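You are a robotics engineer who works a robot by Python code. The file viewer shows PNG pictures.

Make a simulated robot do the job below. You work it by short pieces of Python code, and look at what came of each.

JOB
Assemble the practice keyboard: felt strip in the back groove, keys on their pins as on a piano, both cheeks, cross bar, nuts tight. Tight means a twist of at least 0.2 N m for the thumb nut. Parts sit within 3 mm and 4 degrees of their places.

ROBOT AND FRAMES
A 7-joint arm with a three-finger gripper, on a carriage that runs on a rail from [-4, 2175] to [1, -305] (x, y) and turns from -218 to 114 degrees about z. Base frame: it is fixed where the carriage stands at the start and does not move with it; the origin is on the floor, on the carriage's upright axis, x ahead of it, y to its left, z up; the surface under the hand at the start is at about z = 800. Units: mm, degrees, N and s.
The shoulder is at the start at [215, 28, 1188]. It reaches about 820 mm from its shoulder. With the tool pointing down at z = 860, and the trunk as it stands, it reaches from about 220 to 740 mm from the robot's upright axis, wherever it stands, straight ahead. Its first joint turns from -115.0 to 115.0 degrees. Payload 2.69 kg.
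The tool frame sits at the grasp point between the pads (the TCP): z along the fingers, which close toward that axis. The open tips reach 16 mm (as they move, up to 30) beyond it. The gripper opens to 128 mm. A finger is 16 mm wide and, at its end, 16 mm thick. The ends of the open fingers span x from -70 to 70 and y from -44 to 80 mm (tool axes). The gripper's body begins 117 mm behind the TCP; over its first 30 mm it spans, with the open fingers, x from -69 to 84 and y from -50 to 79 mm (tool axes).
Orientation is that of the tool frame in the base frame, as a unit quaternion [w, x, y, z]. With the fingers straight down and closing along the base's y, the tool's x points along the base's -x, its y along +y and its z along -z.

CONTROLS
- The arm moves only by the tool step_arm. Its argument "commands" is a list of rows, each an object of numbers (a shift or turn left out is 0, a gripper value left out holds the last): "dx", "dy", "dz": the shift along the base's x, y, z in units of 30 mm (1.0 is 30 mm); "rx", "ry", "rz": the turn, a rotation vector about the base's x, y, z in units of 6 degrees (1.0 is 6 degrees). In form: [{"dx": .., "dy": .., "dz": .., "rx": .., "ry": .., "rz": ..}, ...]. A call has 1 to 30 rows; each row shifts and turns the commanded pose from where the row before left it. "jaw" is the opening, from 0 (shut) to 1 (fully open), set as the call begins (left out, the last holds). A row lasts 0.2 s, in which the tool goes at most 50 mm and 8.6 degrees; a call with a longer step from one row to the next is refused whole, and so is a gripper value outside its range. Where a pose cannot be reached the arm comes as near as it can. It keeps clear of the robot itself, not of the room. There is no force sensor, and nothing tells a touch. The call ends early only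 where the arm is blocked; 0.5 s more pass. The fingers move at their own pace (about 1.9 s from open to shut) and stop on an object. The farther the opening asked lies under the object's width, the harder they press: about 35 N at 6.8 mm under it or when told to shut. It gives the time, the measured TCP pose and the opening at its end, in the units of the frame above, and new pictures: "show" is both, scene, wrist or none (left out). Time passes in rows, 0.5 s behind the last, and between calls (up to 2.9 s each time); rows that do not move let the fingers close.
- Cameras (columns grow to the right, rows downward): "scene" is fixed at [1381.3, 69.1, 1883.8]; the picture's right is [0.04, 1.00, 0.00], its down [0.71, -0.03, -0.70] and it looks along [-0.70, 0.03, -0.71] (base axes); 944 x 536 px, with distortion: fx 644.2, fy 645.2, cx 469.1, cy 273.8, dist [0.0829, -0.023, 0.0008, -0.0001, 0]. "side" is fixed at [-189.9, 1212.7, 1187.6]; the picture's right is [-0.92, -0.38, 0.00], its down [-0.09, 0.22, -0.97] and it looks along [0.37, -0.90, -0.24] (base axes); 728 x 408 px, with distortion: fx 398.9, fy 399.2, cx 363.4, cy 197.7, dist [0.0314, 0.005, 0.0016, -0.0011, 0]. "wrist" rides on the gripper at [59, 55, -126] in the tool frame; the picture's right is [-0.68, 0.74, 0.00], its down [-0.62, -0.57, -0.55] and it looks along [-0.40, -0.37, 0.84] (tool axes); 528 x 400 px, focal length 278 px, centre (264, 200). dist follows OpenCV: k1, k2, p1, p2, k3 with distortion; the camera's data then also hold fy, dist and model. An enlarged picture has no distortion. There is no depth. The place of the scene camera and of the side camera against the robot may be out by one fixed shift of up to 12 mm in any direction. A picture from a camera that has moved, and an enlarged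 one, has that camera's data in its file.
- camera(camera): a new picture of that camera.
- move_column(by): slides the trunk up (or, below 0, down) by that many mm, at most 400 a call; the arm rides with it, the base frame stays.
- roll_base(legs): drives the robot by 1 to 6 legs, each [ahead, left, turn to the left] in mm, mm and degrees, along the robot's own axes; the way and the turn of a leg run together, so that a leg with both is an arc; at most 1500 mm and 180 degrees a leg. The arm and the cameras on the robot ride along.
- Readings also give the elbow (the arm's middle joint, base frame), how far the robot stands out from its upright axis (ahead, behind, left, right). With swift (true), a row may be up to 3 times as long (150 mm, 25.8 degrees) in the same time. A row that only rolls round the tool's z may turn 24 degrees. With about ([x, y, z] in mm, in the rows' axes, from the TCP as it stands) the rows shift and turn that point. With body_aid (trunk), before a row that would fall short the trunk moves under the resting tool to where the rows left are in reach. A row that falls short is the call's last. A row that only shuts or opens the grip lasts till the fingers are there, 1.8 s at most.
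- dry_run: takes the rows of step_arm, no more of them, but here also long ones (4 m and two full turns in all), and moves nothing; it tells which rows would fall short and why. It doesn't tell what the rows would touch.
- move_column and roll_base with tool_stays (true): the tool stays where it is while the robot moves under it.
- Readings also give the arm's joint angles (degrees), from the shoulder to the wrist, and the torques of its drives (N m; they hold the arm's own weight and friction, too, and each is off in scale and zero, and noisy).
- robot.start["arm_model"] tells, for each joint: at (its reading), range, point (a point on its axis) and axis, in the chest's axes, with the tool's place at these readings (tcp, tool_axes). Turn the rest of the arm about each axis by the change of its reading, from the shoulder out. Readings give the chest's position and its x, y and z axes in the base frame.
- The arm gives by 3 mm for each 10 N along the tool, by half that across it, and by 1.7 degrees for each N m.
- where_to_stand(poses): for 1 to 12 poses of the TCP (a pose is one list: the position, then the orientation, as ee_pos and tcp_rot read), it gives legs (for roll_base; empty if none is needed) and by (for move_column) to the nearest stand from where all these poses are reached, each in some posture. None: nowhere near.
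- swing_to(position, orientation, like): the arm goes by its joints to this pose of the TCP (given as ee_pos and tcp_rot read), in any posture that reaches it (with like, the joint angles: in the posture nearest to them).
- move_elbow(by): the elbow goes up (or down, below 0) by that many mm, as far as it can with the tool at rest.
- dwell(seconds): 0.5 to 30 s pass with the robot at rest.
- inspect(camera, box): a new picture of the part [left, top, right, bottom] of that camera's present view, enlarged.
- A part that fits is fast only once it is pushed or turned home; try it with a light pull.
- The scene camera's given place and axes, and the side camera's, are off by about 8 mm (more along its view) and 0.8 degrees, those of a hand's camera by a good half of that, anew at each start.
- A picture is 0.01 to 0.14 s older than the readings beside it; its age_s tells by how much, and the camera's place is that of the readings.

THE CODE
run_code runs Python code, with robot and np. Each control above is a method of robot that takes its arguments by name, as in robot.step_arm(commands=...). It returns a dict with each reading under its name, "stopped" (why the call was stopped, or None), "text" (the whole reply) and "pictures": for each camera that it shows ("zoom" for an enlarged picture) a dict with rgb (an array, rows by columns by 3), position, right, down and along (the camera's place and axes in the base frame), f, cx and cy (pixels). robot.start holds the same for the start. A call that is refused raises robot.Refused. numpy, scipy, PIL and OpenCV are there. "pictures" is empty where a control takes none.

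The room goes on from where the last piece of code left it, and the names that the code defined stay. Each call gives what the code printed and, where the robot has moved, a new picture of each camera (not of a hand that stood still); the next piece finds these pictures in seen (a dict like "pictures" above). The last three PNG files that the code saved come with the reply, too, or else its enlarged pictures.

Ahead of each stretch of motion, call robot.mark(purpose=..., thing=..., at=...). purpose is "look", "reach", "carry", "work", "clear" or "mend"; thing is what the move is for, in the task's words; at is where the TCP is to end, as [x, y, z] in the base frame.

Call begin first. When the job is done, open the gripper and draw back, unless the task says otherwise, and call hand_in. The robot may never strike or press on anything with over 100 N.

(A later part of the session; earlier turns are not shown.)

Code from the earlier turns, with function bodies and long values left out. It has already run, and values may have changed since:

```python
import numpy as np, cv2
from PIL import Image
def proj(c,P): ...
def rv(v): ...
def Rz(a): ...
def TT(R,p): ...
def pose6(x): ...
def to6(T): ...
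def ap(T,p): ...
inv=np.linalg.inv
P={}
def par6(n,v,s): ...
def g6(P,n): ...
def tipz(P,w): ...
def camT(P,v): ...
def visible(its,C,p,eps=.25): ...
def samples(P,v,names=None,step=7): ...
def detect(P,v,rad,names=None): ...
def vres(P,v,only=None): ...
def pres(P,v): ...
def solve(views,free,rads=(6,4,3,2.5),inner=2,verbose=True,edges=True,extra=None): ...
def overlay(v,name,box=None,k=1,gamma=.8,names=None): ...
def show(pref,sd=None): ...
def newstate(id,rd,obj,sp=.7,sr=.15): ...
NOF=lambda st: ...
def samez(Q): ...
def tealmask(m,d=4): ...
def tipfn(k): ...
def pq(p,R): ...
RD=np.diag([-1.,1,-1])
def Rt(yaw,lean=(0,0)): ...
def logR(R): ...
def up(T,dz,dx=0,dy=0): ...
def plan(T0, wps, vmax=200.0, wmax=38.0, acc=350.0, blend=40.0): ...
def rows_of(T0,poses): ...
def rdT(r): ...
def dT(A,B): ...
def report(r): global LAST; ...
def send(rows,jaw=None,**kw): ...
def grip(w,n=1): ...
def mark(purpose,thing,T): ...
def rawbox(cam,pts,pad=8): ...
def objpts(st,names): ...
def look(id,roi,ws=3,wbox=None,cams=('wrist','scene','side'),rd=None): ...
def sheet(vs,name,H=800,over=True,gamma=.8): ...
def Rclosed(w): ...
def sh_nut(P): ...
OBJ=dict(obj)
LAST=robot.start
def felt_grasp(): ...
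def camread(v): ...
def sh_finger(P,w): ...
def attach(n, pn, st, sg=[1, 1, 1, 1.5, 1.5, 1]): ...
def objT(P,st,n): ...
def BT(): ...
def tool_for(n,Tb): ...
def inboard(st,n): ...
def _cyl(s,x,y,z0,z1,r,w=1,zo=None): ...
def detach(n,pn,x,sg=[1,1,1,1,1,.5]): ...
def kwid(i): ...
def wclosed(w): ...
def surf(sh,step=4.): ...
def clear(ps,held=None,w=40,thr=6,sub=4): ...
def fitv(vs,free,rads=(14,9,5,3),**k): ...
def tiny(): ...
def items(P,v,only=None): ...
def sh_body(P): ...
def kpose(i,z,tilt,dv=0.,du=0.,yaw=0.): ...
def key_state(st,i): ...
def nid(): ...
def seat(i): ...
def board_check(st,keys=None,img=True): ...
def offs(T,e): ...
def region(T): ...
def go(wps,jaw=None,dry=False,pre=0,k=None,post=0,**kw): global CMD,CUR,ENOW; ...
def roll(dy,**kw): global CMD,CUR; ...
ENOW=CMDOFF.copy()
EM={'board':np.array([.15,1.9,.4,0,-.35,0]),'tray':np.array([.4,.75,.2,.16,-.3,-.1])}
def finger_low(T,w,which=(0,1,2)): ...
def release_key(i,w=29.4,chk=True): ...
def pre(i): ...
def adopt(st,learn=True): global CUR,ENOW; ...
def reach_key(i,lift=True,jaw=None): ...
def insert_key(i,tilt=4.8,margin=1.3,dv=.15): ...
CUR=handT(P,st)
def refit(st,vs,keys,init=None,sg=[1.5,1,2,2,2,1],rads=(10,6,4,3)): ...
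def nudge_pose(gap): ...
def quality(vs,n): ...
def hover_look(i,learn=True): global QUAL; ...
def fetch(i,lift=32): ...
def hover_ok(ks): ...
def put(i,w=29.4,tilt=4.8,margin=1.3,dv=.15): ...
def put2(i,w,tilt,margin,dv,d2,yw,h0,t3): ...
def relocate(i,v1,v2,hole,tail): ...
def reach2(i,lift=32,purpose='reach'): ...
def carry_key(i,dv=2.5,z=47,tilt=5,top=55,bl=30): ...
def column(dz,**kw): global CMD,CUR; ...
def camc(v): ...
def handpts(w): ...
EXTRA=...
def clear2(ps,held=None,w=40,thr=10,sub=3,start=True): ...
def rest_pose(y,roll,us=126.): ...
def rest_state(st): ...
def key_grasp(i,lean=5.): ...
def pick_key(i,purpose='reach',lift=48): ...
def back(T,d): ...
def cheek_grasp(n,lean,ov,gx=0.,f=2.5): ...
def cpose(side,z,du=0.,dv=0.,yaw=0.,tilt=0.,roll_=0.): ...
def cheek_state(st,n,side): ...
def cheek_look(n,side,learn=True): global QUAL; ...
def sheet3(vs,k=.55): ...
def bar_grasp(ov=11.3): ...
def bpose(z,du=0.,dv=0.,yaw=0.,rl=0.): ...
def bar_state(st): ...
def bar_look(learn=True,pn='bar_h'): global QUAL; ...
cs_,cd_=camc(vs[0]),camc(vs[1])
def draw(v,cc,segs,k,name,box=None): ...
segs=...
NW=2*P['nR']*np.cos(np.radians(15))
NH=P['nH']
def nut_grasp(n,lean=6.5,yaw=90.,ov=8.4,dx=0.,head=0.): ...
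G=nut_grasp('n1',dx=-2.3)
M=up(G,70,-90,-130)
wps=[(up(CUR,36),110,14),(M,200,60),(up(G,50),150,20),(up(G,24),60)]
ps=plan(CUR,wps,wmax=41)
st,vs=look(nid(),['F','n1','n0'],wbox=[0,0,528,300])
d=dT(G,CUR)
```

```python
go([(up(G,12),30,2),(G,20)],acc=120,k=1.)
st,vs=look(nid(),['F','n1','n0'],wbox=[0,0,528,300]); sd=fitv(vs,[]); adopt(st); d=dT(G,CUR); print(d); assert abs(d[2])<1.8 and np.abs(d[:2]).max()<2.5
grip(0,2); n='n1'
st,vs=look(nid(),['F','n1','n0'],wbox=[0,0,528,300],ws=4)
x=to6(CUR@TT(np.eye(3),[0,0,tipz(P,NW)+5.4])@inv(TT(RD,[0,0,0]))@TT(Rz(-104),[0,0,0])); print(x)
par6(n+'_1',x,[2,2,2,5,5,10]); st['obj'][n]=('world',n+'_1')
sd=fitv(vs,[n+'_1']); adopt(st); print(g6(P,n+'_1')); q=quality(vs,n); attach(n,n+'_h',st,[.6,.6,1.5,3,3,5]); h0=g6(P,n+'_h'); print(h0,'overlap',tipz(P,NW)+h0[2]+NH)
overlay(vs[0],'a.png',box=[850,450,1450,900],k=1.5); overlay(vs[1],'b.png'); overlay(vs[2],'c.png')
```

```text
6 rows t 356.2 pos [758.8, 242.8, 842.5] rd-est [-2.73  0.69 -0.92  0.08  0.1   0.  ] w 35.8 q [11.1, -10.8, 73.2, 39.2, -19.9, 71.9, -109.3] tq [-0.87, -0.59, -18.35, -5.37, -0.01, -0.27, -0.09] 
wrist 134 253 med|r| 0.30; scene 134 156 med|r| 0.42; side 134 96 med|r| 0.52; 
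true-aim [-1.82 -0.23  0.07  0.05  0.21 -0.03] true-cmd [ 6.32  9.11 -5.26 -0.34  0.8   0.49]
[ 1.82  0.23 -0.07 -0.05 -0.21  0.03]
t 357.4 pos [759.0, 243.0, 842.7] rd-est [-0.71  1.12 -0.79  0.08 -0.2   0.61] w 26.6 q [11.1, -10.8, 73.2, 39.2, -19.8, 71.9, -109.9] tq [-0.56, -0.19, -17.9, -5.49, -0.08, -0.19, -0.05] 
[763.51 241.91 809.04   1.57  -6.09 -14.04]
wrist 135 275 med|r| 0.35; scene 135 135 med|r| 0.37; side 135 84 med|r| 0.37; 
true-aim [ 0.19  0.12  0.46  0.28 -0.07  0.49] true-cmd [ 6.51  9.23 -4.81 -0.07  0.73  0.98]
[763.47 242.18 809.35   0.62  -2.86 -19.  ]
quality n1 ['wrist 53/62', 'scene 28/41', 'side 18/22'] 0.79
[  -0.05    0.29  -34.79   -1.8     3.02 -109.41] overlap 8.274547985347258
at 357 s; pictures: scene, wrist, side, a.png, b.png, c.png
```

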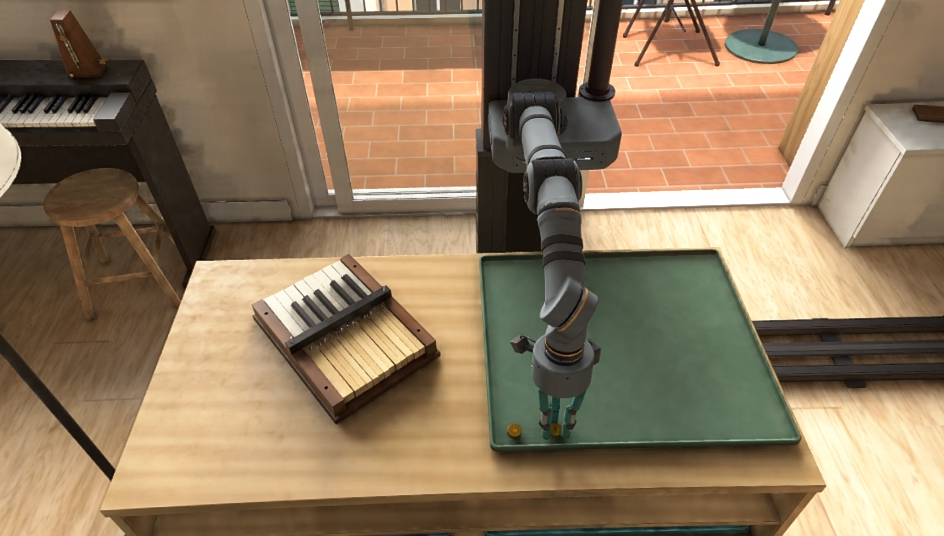

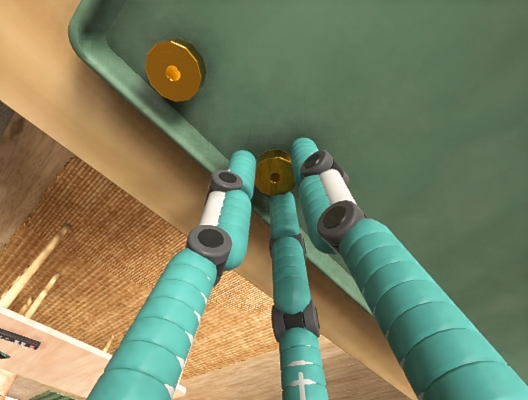

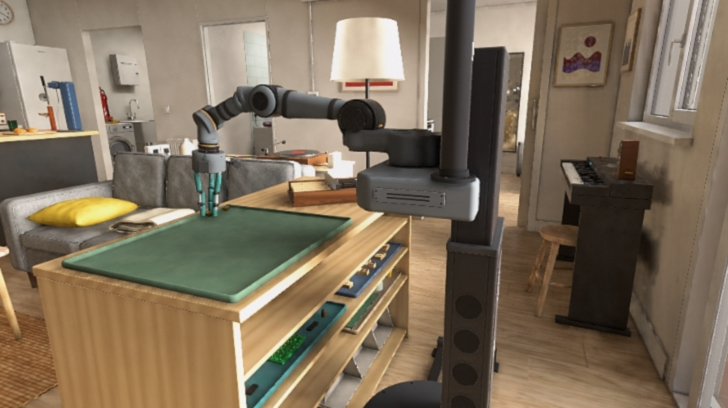

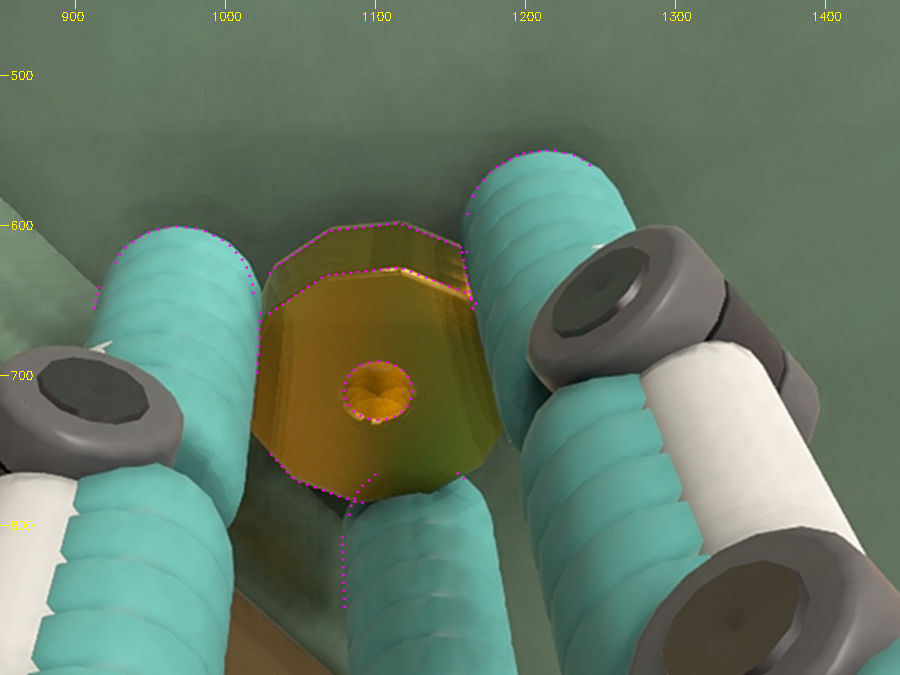

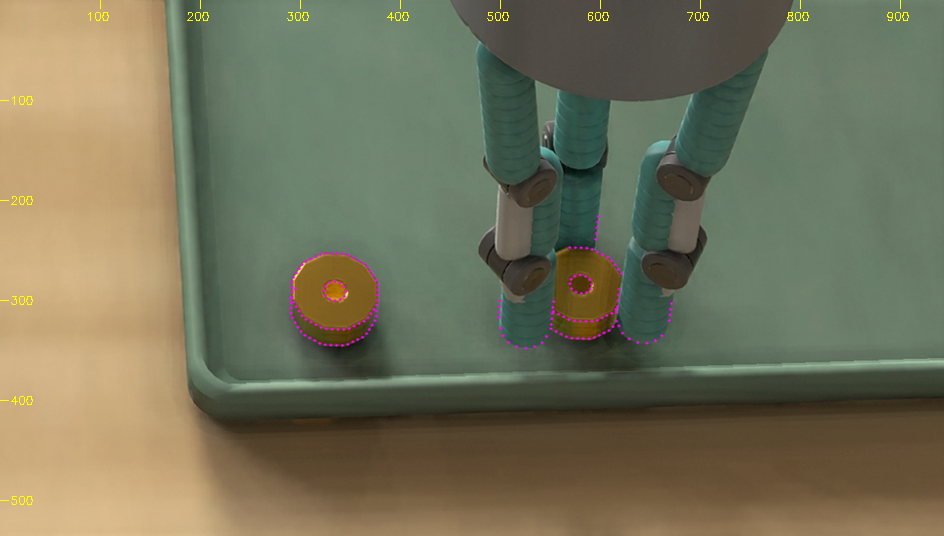

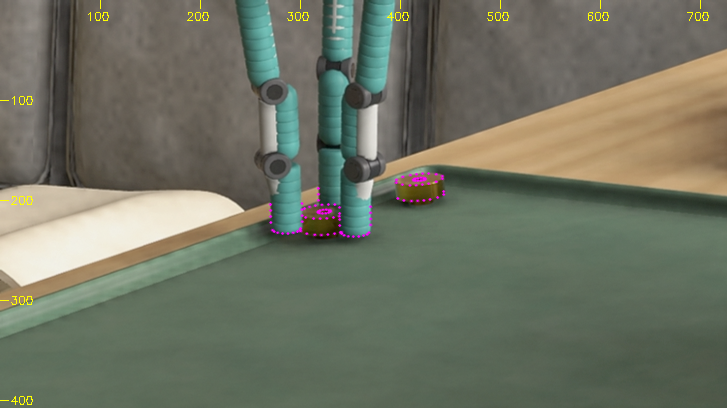

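```python
def nut_fit(n,vs,st,learn=True):
    sd=fitv(vs,[n+'_h']); adopt(st,learn); h=g6(P,n+'_h'); ax=pose6(h)[:3,2]
    print('in hand',h,'axis tilt (x,y)',np.degrees(ax[:2]),'overlap %.1f'%(tipz(P,NW)+h[2]+NH)); return quality(vs,n)
def npose(side,z,yaw=0.,du=0.,dv=0.): return pose6([du,side*P['sv']+dv,z,0,0,yaw])
w0=LAST['grip_width']; mark('carry','thumb nut',TT(RD,ap(BT(),[0,P['sv'],72+30])))
go([(up(CUR,14,-3),30,6),(up(CUR,44,-30,-25),55)],acc=80,k=.7)
assert abs(LAST['grip_width']-w0)<1.5,'lost'
st,vs=look(nid(),['F','n1','n0'],wbox=[0,0,400,300],ws=4); nut_fit('n1',vs,st)
overlay(vs[0],'a.png',box=[850,450,1450,900],k=1.5); overlay(vs[1],'b.png'); overlay(vs[2],'c.png')
```

```text
10 rows t 359.9 pos [729.7, 217.6, 887.3] rd-est [-0.21  0.6  -0.65 -0.19 -0.14  0.12] w 26.6 q [17.9, -17.0, 59.6, 58.1, -17.6, 65.4, -108.5] tq [-0.17, -0.77, -17.34, -5.11, 0.01, -0.33, 0.0] 
wrist 136 217 med|r| 0.30; scene 136 137 med|r| 0.38; side 136 87 med|r| 0.45; 
true-aim [ 0.31  0.91  0.75 -0.24 -0.05  0.1 ] true-cmd [ 6.9  10.17 -4.06 -0.32  0.62  1.02]
in hand [   0.      0.46  -34.84   -1.83    3.73 -109.74] axis tilt (x,y) [ 0.46 -4.13] overlap 8.2
quality n1 ['wrist 56/60', 'scene 35/41', 'side 19/22'] 0.89
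at 360 s; pictures: scene, wrist, side, a.png, b.png, c.png
```

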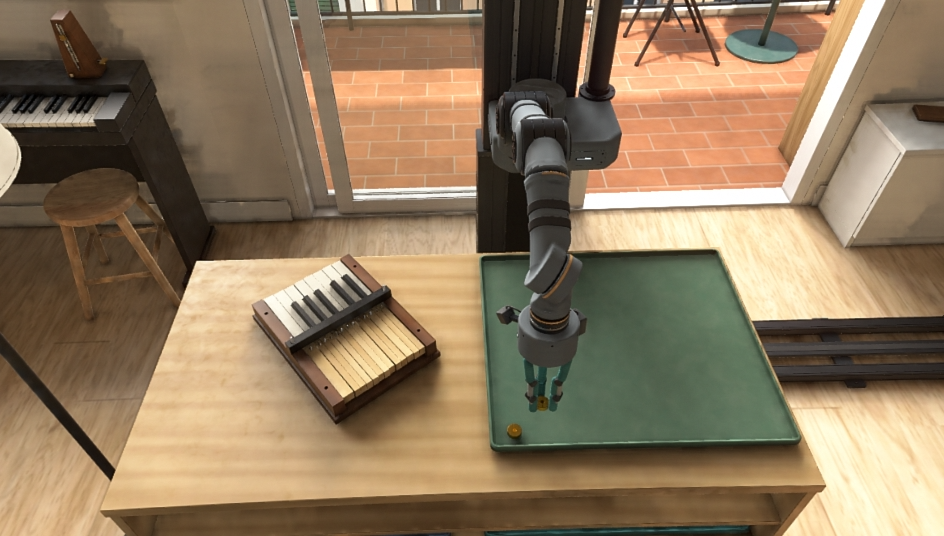

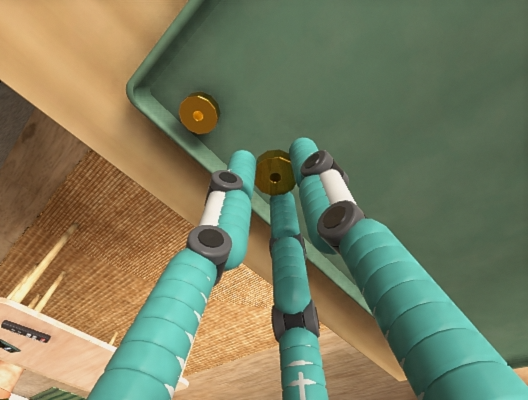

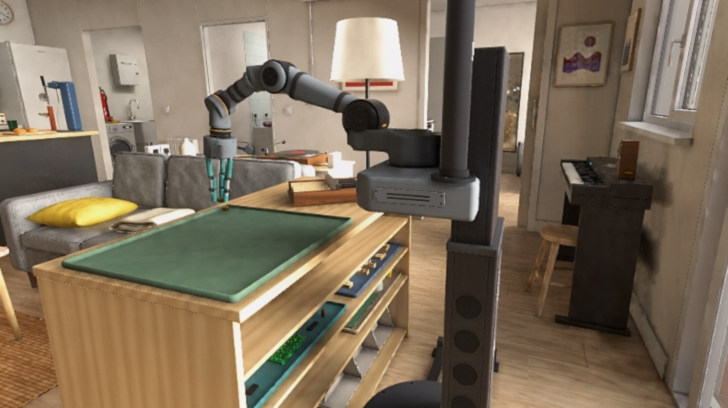

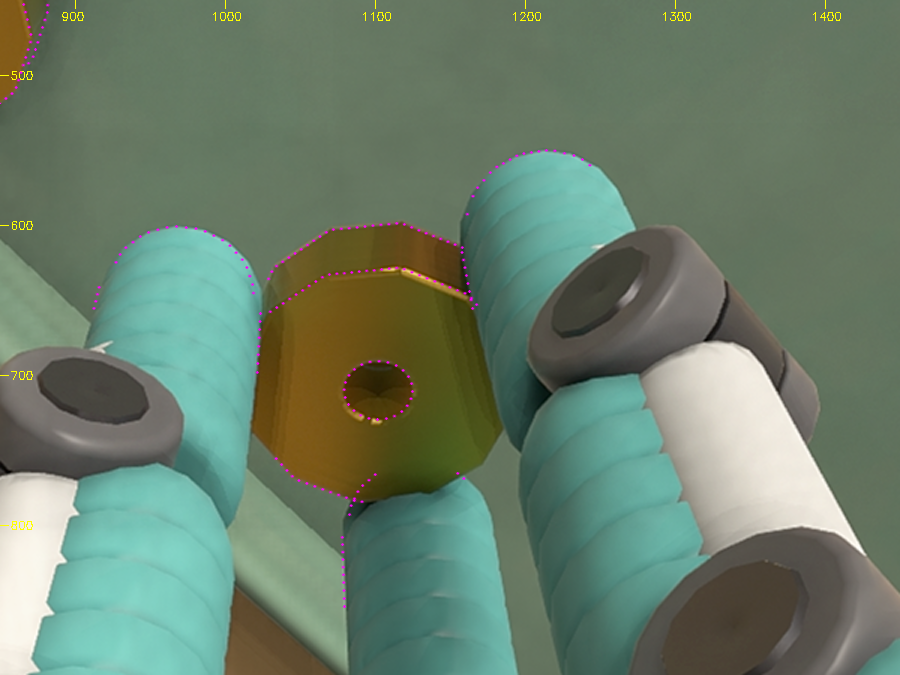

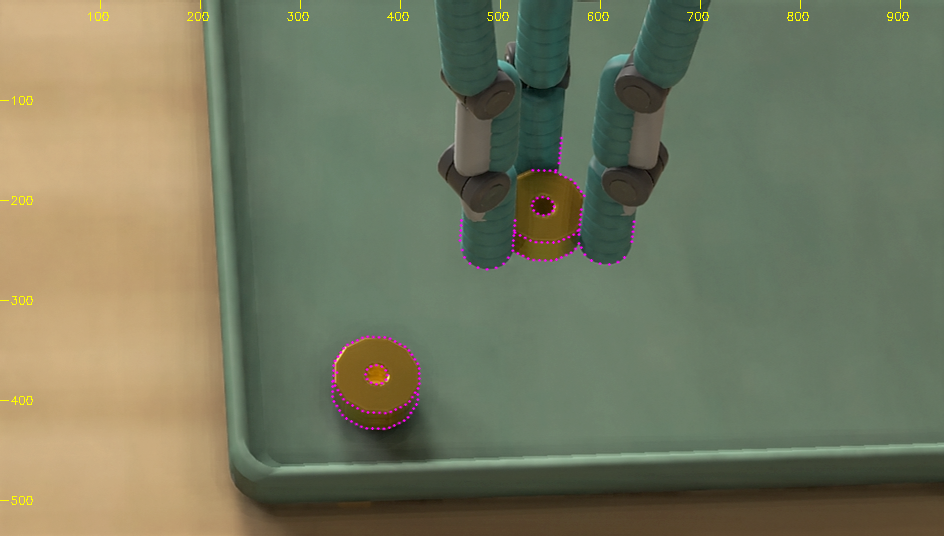

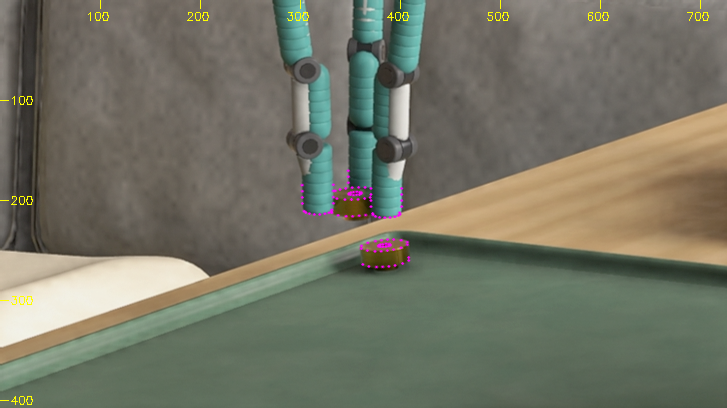

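```python
def nut_state(st,n,side):
    T=inv(BT())@objT(P,st,n); c=T[:3,3]-[0,side*P['sv'],0]; print('%s du %.2f dv %.2f z %.2f tilt u %.1f v %.1f yaw %.1f'%(n,*c,*np.degrees(T[:2,2]),to6(T)[5])); return np.r_[c,np.degrees(T[:2,2]),to6(T)[5]]
def near(vs,n,st,side,k=1.):
    ims=[]
    for v in vs:
        Cc=camT(P,v); cc=dict(v['m']); cc['position']=Cc[:3,3]; cc['right'],cc['down'],cc['along']=Cc[:3,:3].T
        p=ap(BT(),[0,side*P['sv'],70]); c=proj(cc,np.array([p])); r=cc['f']*38/np.linalg.norm(p-Cc[:3,3]); H_,W_=v['m']['rgb'].shape[:2]
        box=[int(max(0,c[0]-r)),int(max(0,c[1]-r)),int(min(W_,c[0]+r)),int(min(H_,c[1]+r))]
        a=overlay(v,None,box=box,k=440/(box[2]-box[0])); b=np.array(Image.fromarray(v['m']['rgb'][box[1]:box[3],box[0]:box[2]]).resize((a.shape[1],a.shape[0]),Image.BICUBIC))
        im=np.zeros((880,440,3),np.uint8); h=min(440,a.shape[0]); w=min(440,a.shape[1]); im[:h,:w]=a[:h,:w]; im[440:440+h,:w]=b[:h,:w]; ims.append(im)
    Image.fromarray(np.hstack(ims)).save('a.png')
def nut_look(n,side,learn=False):
    global QUAL
    st,vs=look(nid(),['F','board',n],wbox=[0,0,400,300],ws=4); QUAL=nut_fit(n,vs,st,learn); ns=nut_state(st,n,side); near(vs,n,st,side); return st,vs,ns
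Th=tool_for('n1',npose(1,78,-45.5))
wps=[(up(Th,14),170,12),(Th,35)]
ps=plan(CUR,wps,acc=180); c=clear2(ps,held='n1',w=27,thr=25); print(len(ps),c,clear2(ps[:-4],held='n1',w=27,thr=30))
_=go(wps,dry=True,acc=180)
assert all(float(v.split('@')[0])>4 for v in c.values())
go(wps,acc=180); assert abs(LAST['grip_width']-w0)<1.5,'lost'
st,vs,ns=nut_look('n1',1,True)
```

```text
19 {'fing-board': '14.9@100%', 'fing-bar': '23.8@100%', 'n1-board': '14.5@100%', 'n1-bar': '23.6@100%'} {'fing-board': '20.9@97%', 'n1-board': '22.5@100%'}
19 rows; every row is in reach
19 rows t 364.0 pos [450.4, -88.9, 928.2] rd-est [-0.05 -2.2  -1.56 -0.31 -0.11 -0.25] w 26.6 q [59.5, -20.8, 31.6, 105.5, -7.3, 47.1, -155.6] tq [-0.72, -0.57, -12.71, -4.09, -0.01, -0.18, 0.01] 
wrist 137 1684 med|r| 0.84; scene 137 2977 med|r| 0.27; side 137 1445 med|r| 0.53; 
true-aim [-0.66 -2.22 -0.76 -0.26 -0.07 -0.17] true-cmd [ 6.2   7.4  -4.97 -0.31  0.36  0.73]
in hand [  -0.38    0.52  -34.51   -2.45    2.97 -110.19] axis tilt (x,y) [ 1.28 -3.63] overlap 8.5
quality n1 ['wrist 41/60', 'scene 26/34', 'side 16/25'] 0.70
n1 du -2.19 dv -1.82 z 77.57 tilt u 0.0 v 1.2 yaw -46.2
at 364 s; pictures: scene, wrist, side, a.png
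```

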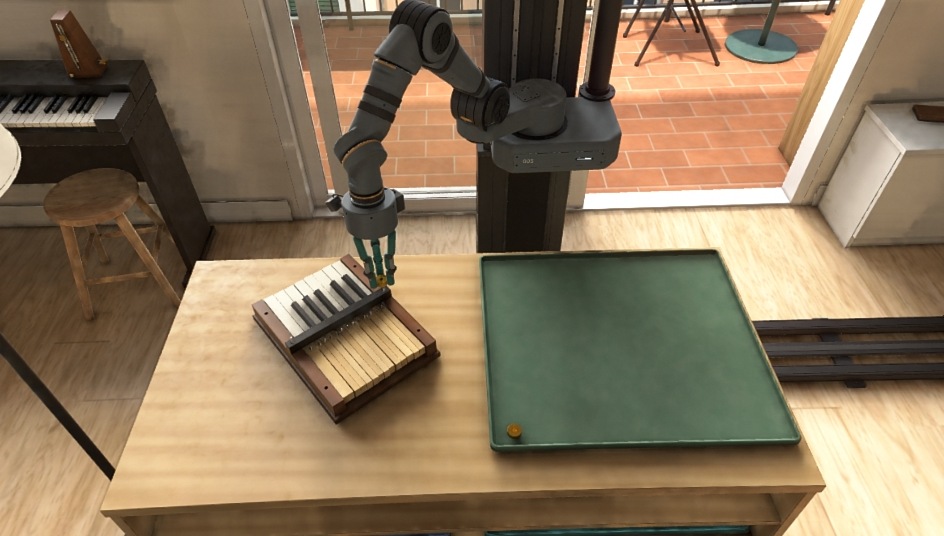

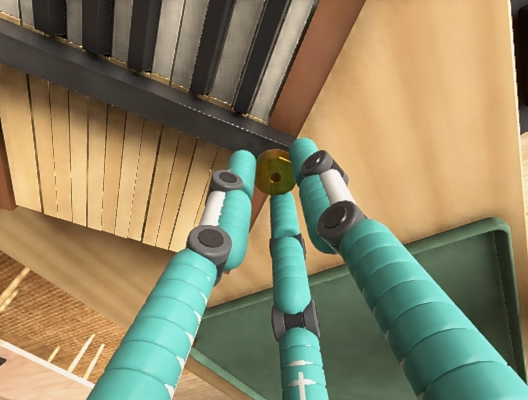

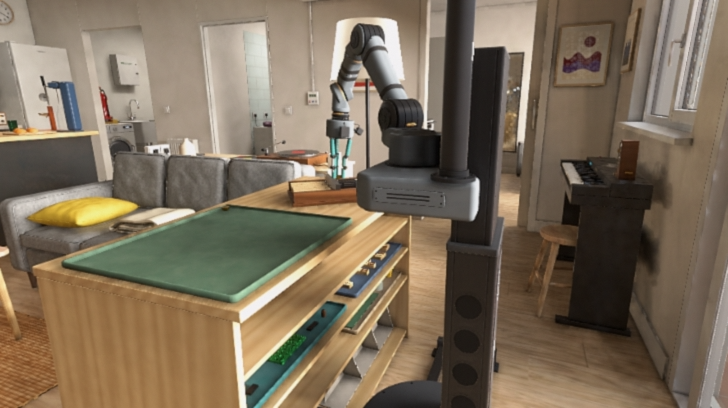

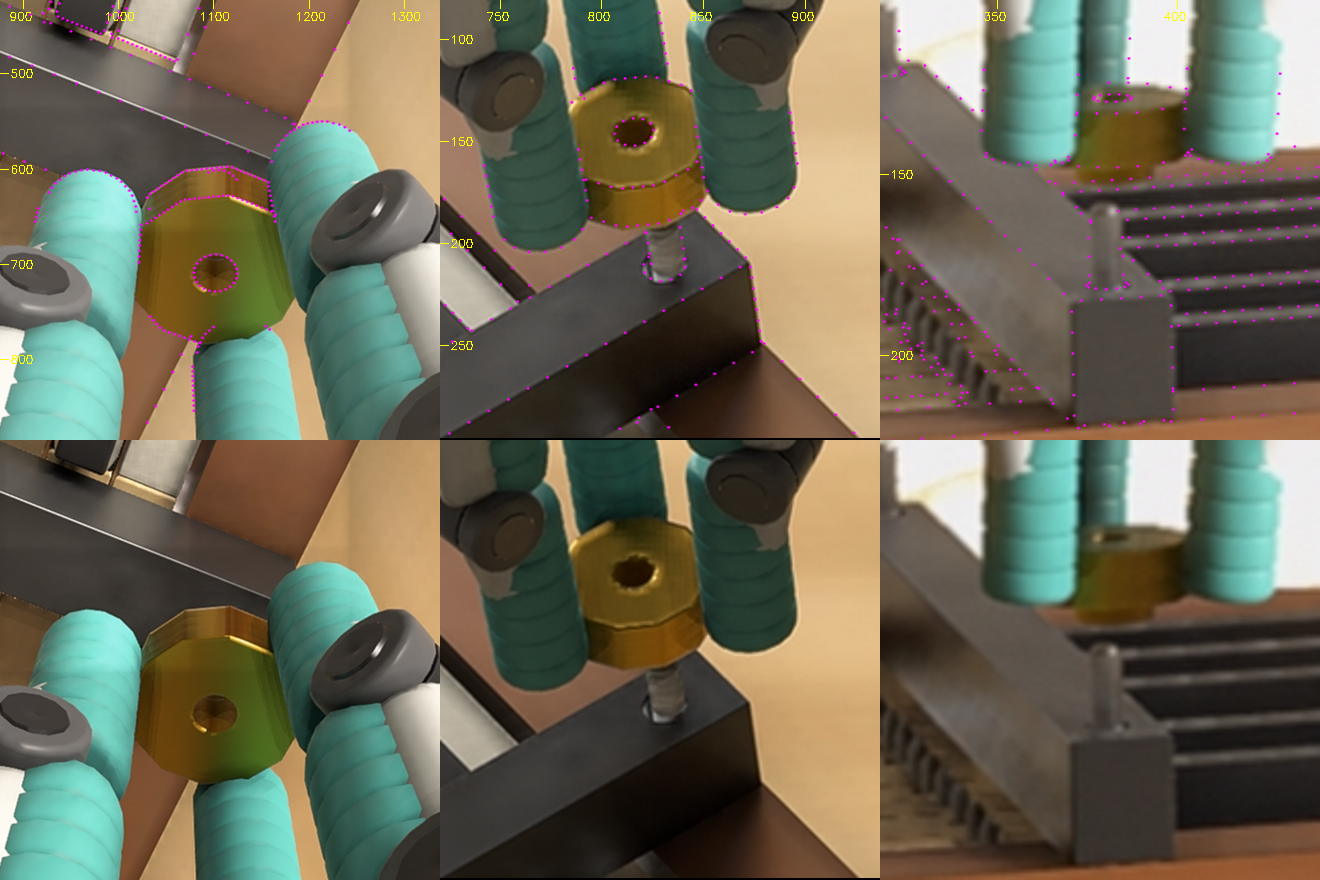

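```python
par6('n1_h',[-.15,.5,-34.7,-2.1,3.35,-109.9],[.25,.25,.8,1,1,3])
go([(tool_for('n1',npose(1,73.6,-45.5)),8)],k=1.)
st,vs,ns=nut_look('n1',1,True)
```

```text
4 rows t 365.3 pos [451.2, -85.0, 925.4] rd-est [ 0.53  1.73  0.17 -0.11  0.02 -0.01] w 26.6 q [59.1, -20.9, 32.4, 105.0, -7.3, 47.6, -155.6] tq [-0.37, 0.21, -12.35, -4.73, -0.08, 0.03, -0.09] 
wrist 138 1640 med|r| 0.81; scene 138 2967 med|r| 0.27; side 138 1439 med|r| 0.44; 
true-aim [ 1.35  2.28  0.73 -0.16 -0.01 -0.01] true-cmd [ 7.55  9.68 -4.25 -0.47  0.35  0.72]
in hand [  -0.24    0.5   -34.51   -1.98    3.19 -109.17] axis tilt (x,y) [ 0.82 -3.66] overlap 8.5
quality n1 ['wrist 43/61', 'scene 26/34', 'side 19/26'] 0.73
n1 du 2.35 dv 0.82 z 74.51 tilt u -0.1 v 0.2 yaw -44.8
at 365 s; pictures: scene, wrist, side, a.png
```

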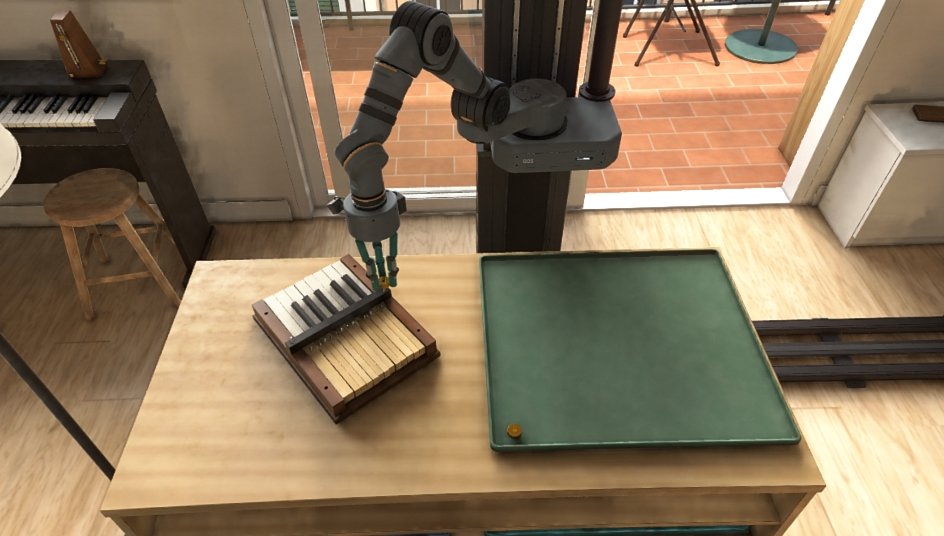

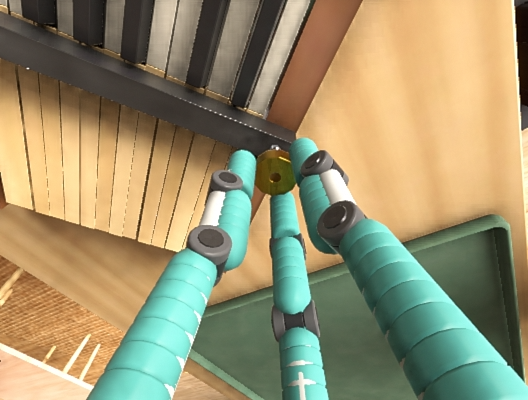

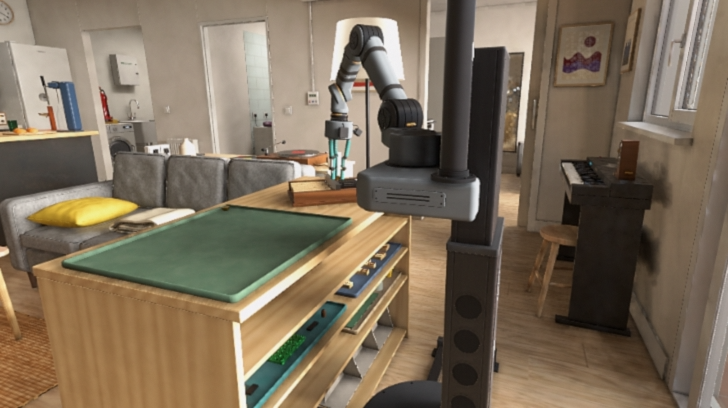

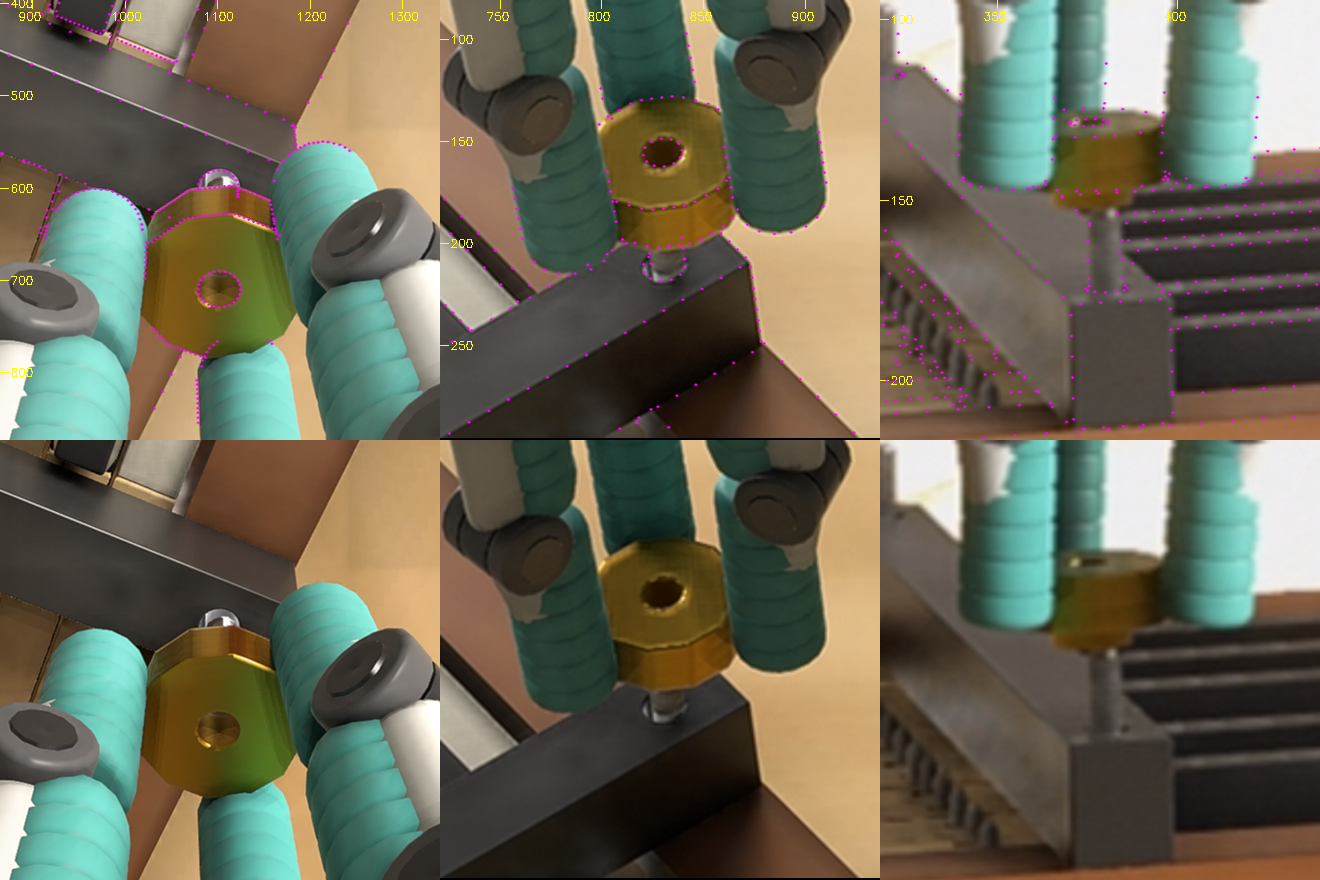

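```python
print(EM,ENOW)
go([(tool_for('n1',npose(1,73.0,-45.)),4.5)],k=.65)
st,vs,ns=nut_look('n1',1,True)
```

```text
{'board': array([ 6.98,  9.11, -4.41, -0.28,  0.38,  0.79]), 'tray': array([ 6.92,  9.28, -4.66, -0.36,  0.52,  0.8 ])} [ 7.55  9.68 -4.25 -0.47  0.35  0.72]
4 rows t 366.5 pos [450.1, -86.0, 923.6] rd-est [-0.68  0.6  -0.85 -0.05 -0.18  0.15] w 26.6 q [59.3, -20.8, 32.5, 105.1, -7.1, 47.2, -155.8] tq [-0.94, -0.33, -12.25, -4.24, -0.11, 0.02, -0.04] 
wrist 139 1628 med|r| 0.82; scene 139 2972 med|r| 0.27; side 139 1442 med|r| 0.46; 
true-aim [-0.51  0.05 -0.14 -0.07 -0.24  0.18] true-cmd [ 6.85  9.53 -4.45 -0.48  0.12  0.92]
in hand [  -0.27    0.51  -34.55   -2.08    3.15 -109.6 ] axis tilt (x,y) [ 0.9  -3.66] overlap 8.5
quality n1 ['wrist 36/60', 'scene 29/34', 'side 19/26'] 0.70
n1 du -0.29 dv 0.21 z 72.83 tilt u -0.1 v 0.3 yaw -45.3
at 366 s; pictures: scene, wrist, side, a.png
```

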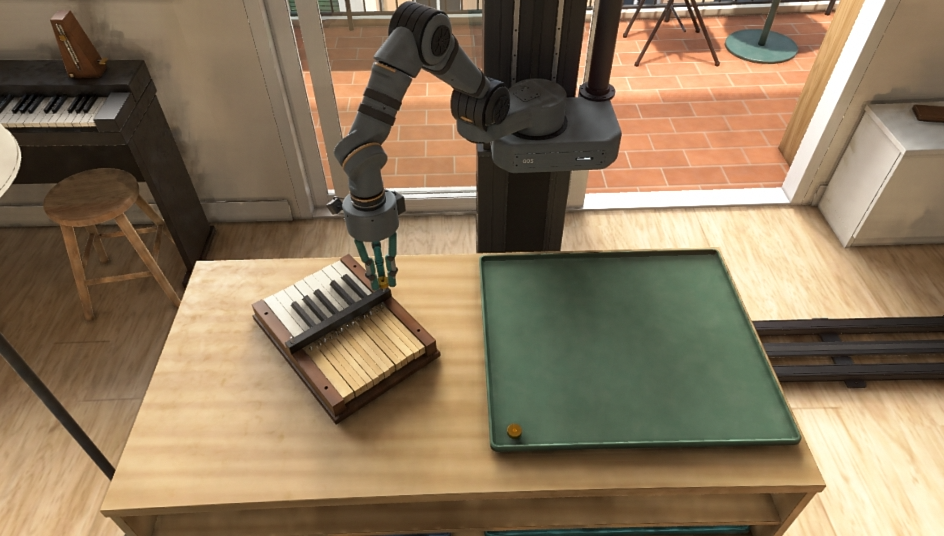

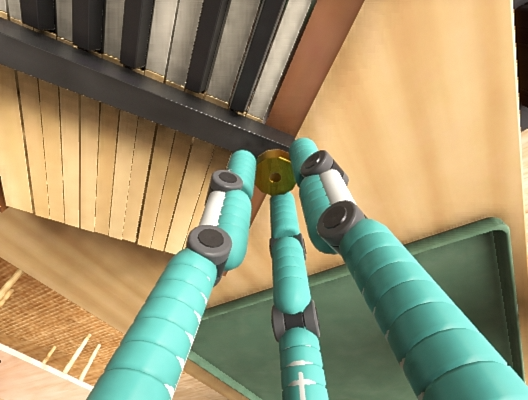

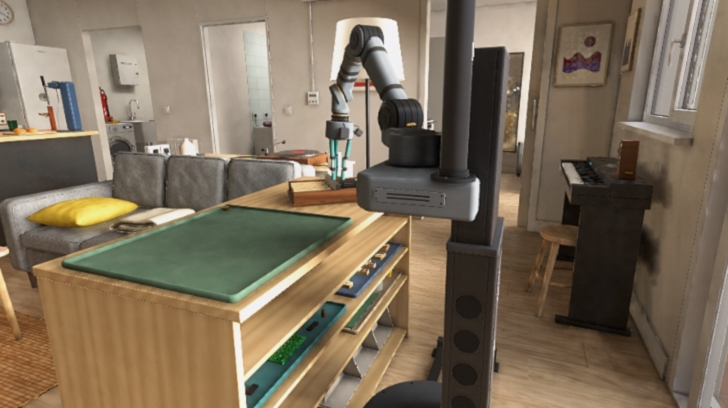

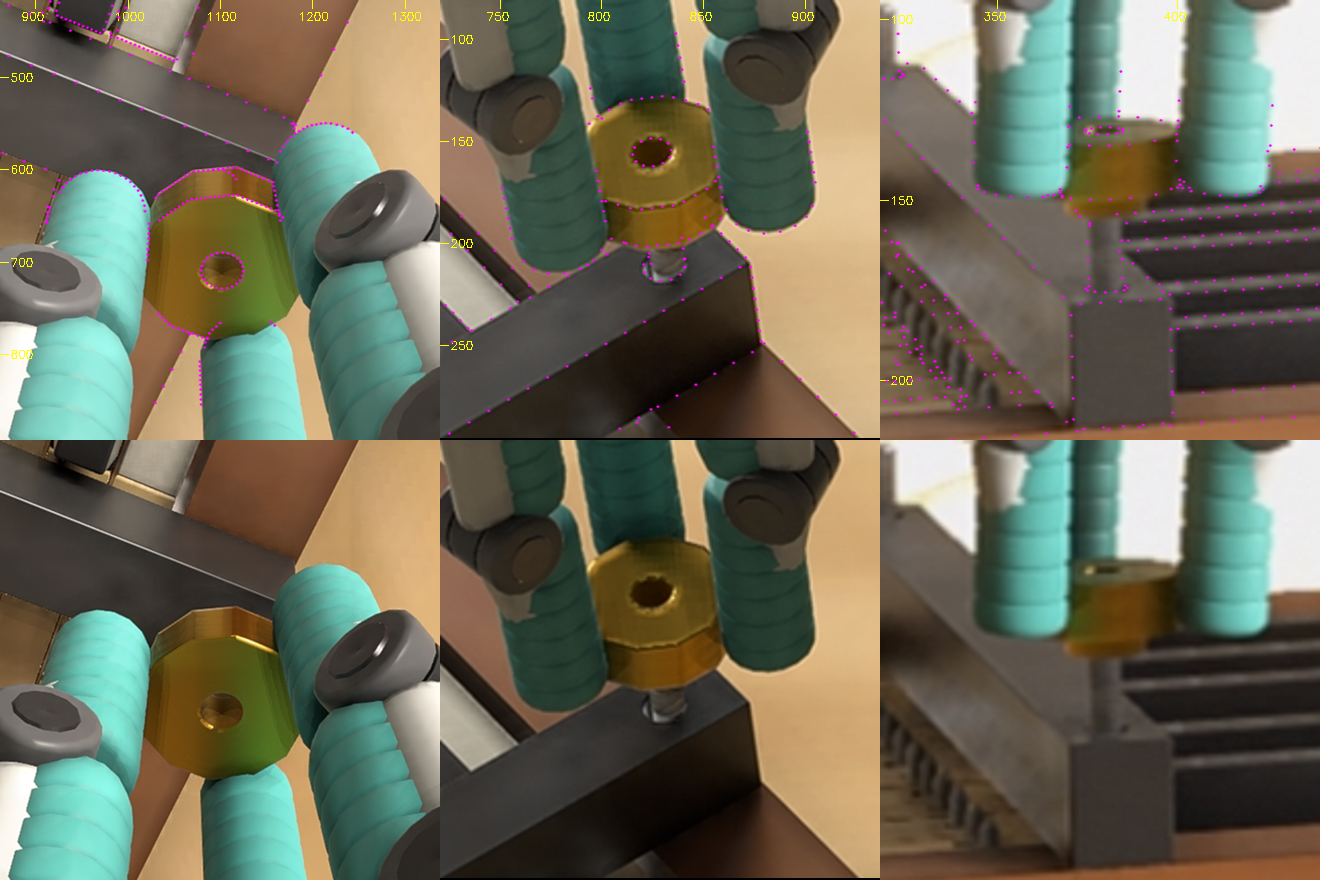

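```python
tq0=np.array(LAST['joint torques'])
go([(tool_for('n1',npose(1,68.5,-45.3)),6)],k=1.)
st,vs,ns=nut_look('n1',1); print(np.array(LAST['joint torques'])-tq0)
```

```text
5 rows t 367.7 pos [450.1, -87.6, 919.7] rd-est [-0.69 -0.98 -0.29 -0.02  0.31  0.1 ] w 26.6 q [59.1, -20.7, 33.2, 104.9, -7.6, 47.2, -155.4] tq [-0.61, -0.65, -12.41, -4.33, 0.05, -0.14, -0.01] 
wrist 140 1613 med|r| 0.82; scene 140 2961 med|r| 0.27; side 140 1441 med|r| 0.48; 
true-aim [-0.37  0.08  0.95 -0.16  0.26  0.09] true-cmd [ 6.47  9.62 -3.5  -0.64  0.38  1.01]
in hand [  -0.27    0.52  -34.52   -2.03    3.16 -109.47] axis tilt (x,y) [ 0.86 -3.66] overlap 8.5
quality n1 ['wrist 36/61', 'scene 27/34', 'side 17/26'] 0.66
n1 du -0.44 dv 0.31 z 69.47 tilt u 0.3 v -0.1 yaw -45.1
[ 0.33 -0.32 -0.16 -0.09  0.16 -0.16  0.03]
at 368 s; pictures: scene, wrist, side, a.png
```

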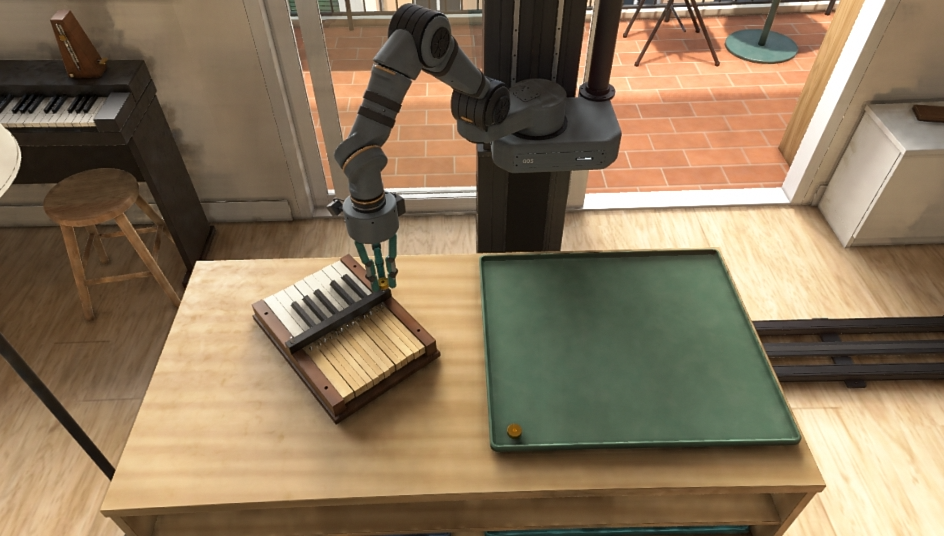

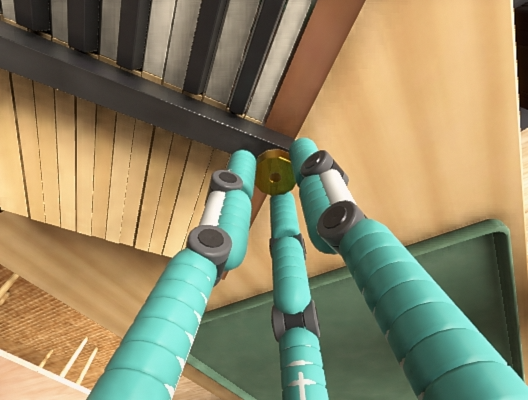

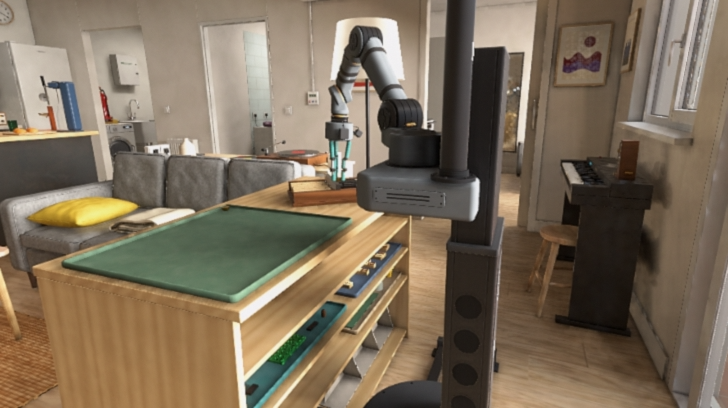

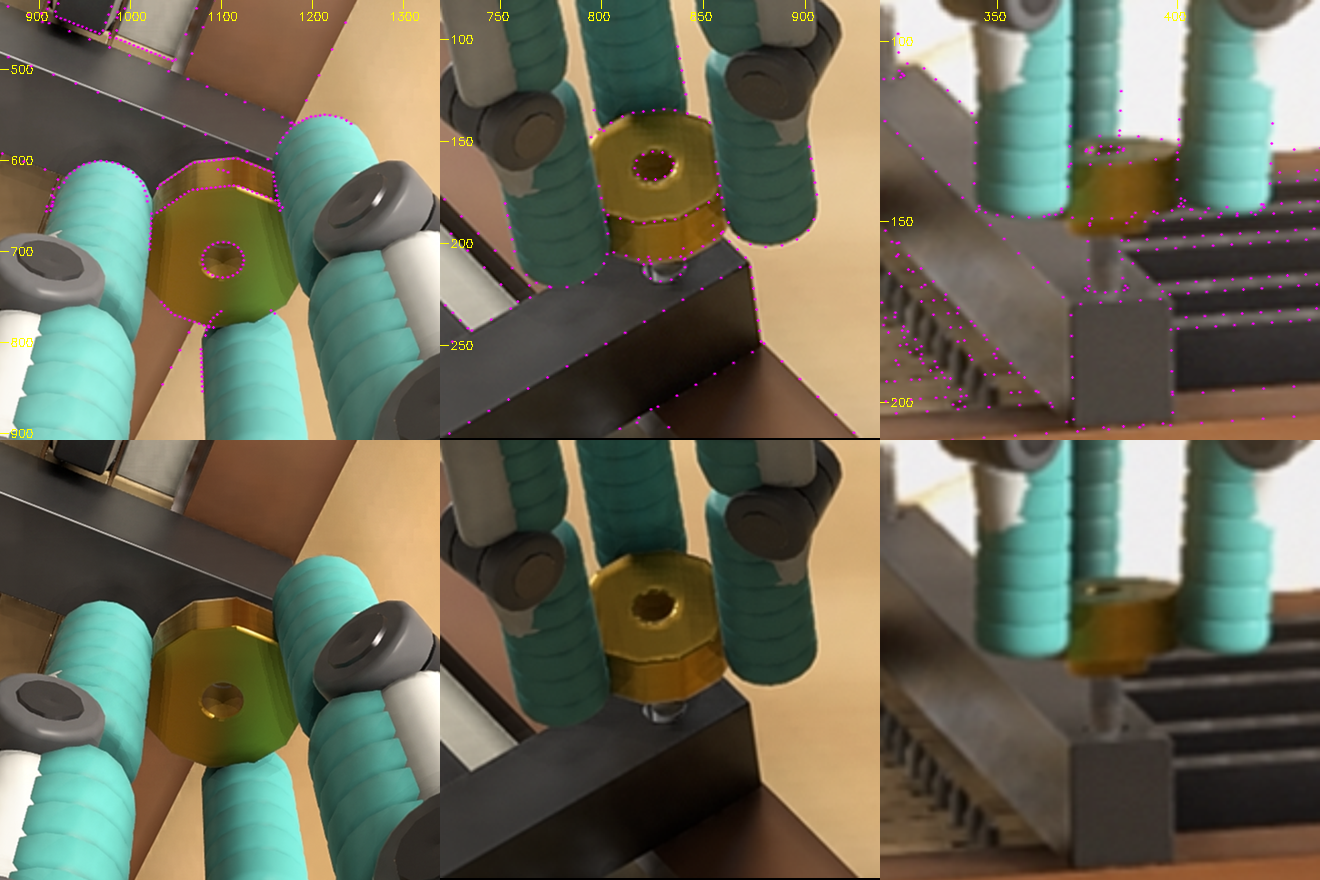

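```python
go([(tool_for('n1',npose(1,65,-45.3)),7)],k=.7)
st,vs,ns=nut_look('n1',1); print(np.array(LAST['joint torques'])-tq0)
```

```text
4 rows t 368.8 pos [450.1, -88.1, 913.9] rd-est [-0.69 -1.51 -2.56  0.02  0.31  0.24] w 26.6 q [59.1, -20.7, 33.9, 105.2, -7.2, 46.0, -155.1] tq [-0.22, -0.45, -13.44, -3.99, 0.08, 0.01, -0.1] 
wrist 141 1582 med|r| 0.82; scene 141 2938 med|r| 0.27; side 141 1416 med|r| 0.49; 
true-aim [-0.05 -0.12 -1.2  -0.1   0.3   0.23] true-cmd [ 6.56  9.4  -4.97 -0.65  0.65  1.19]
in hand [  -0.34    0.57  -34.41   -2.17    3.12 -109.72] axis tilt (x,y) [ 0.99 -3.66] overlap 8.7
quality n1 ['wrist 40/61', 'scene 24/34', 'side 16/25'] 0.67
n1 du -0.37 dv -0.03 z 63.90 tilt u 0.4 v -0.0 yaw -45.3
[ 0.72 -0.12 -1.19  0.25  0.19 -0.01 -0.06]
at 369 s; pictures: scene, wrist, side, a.png
```

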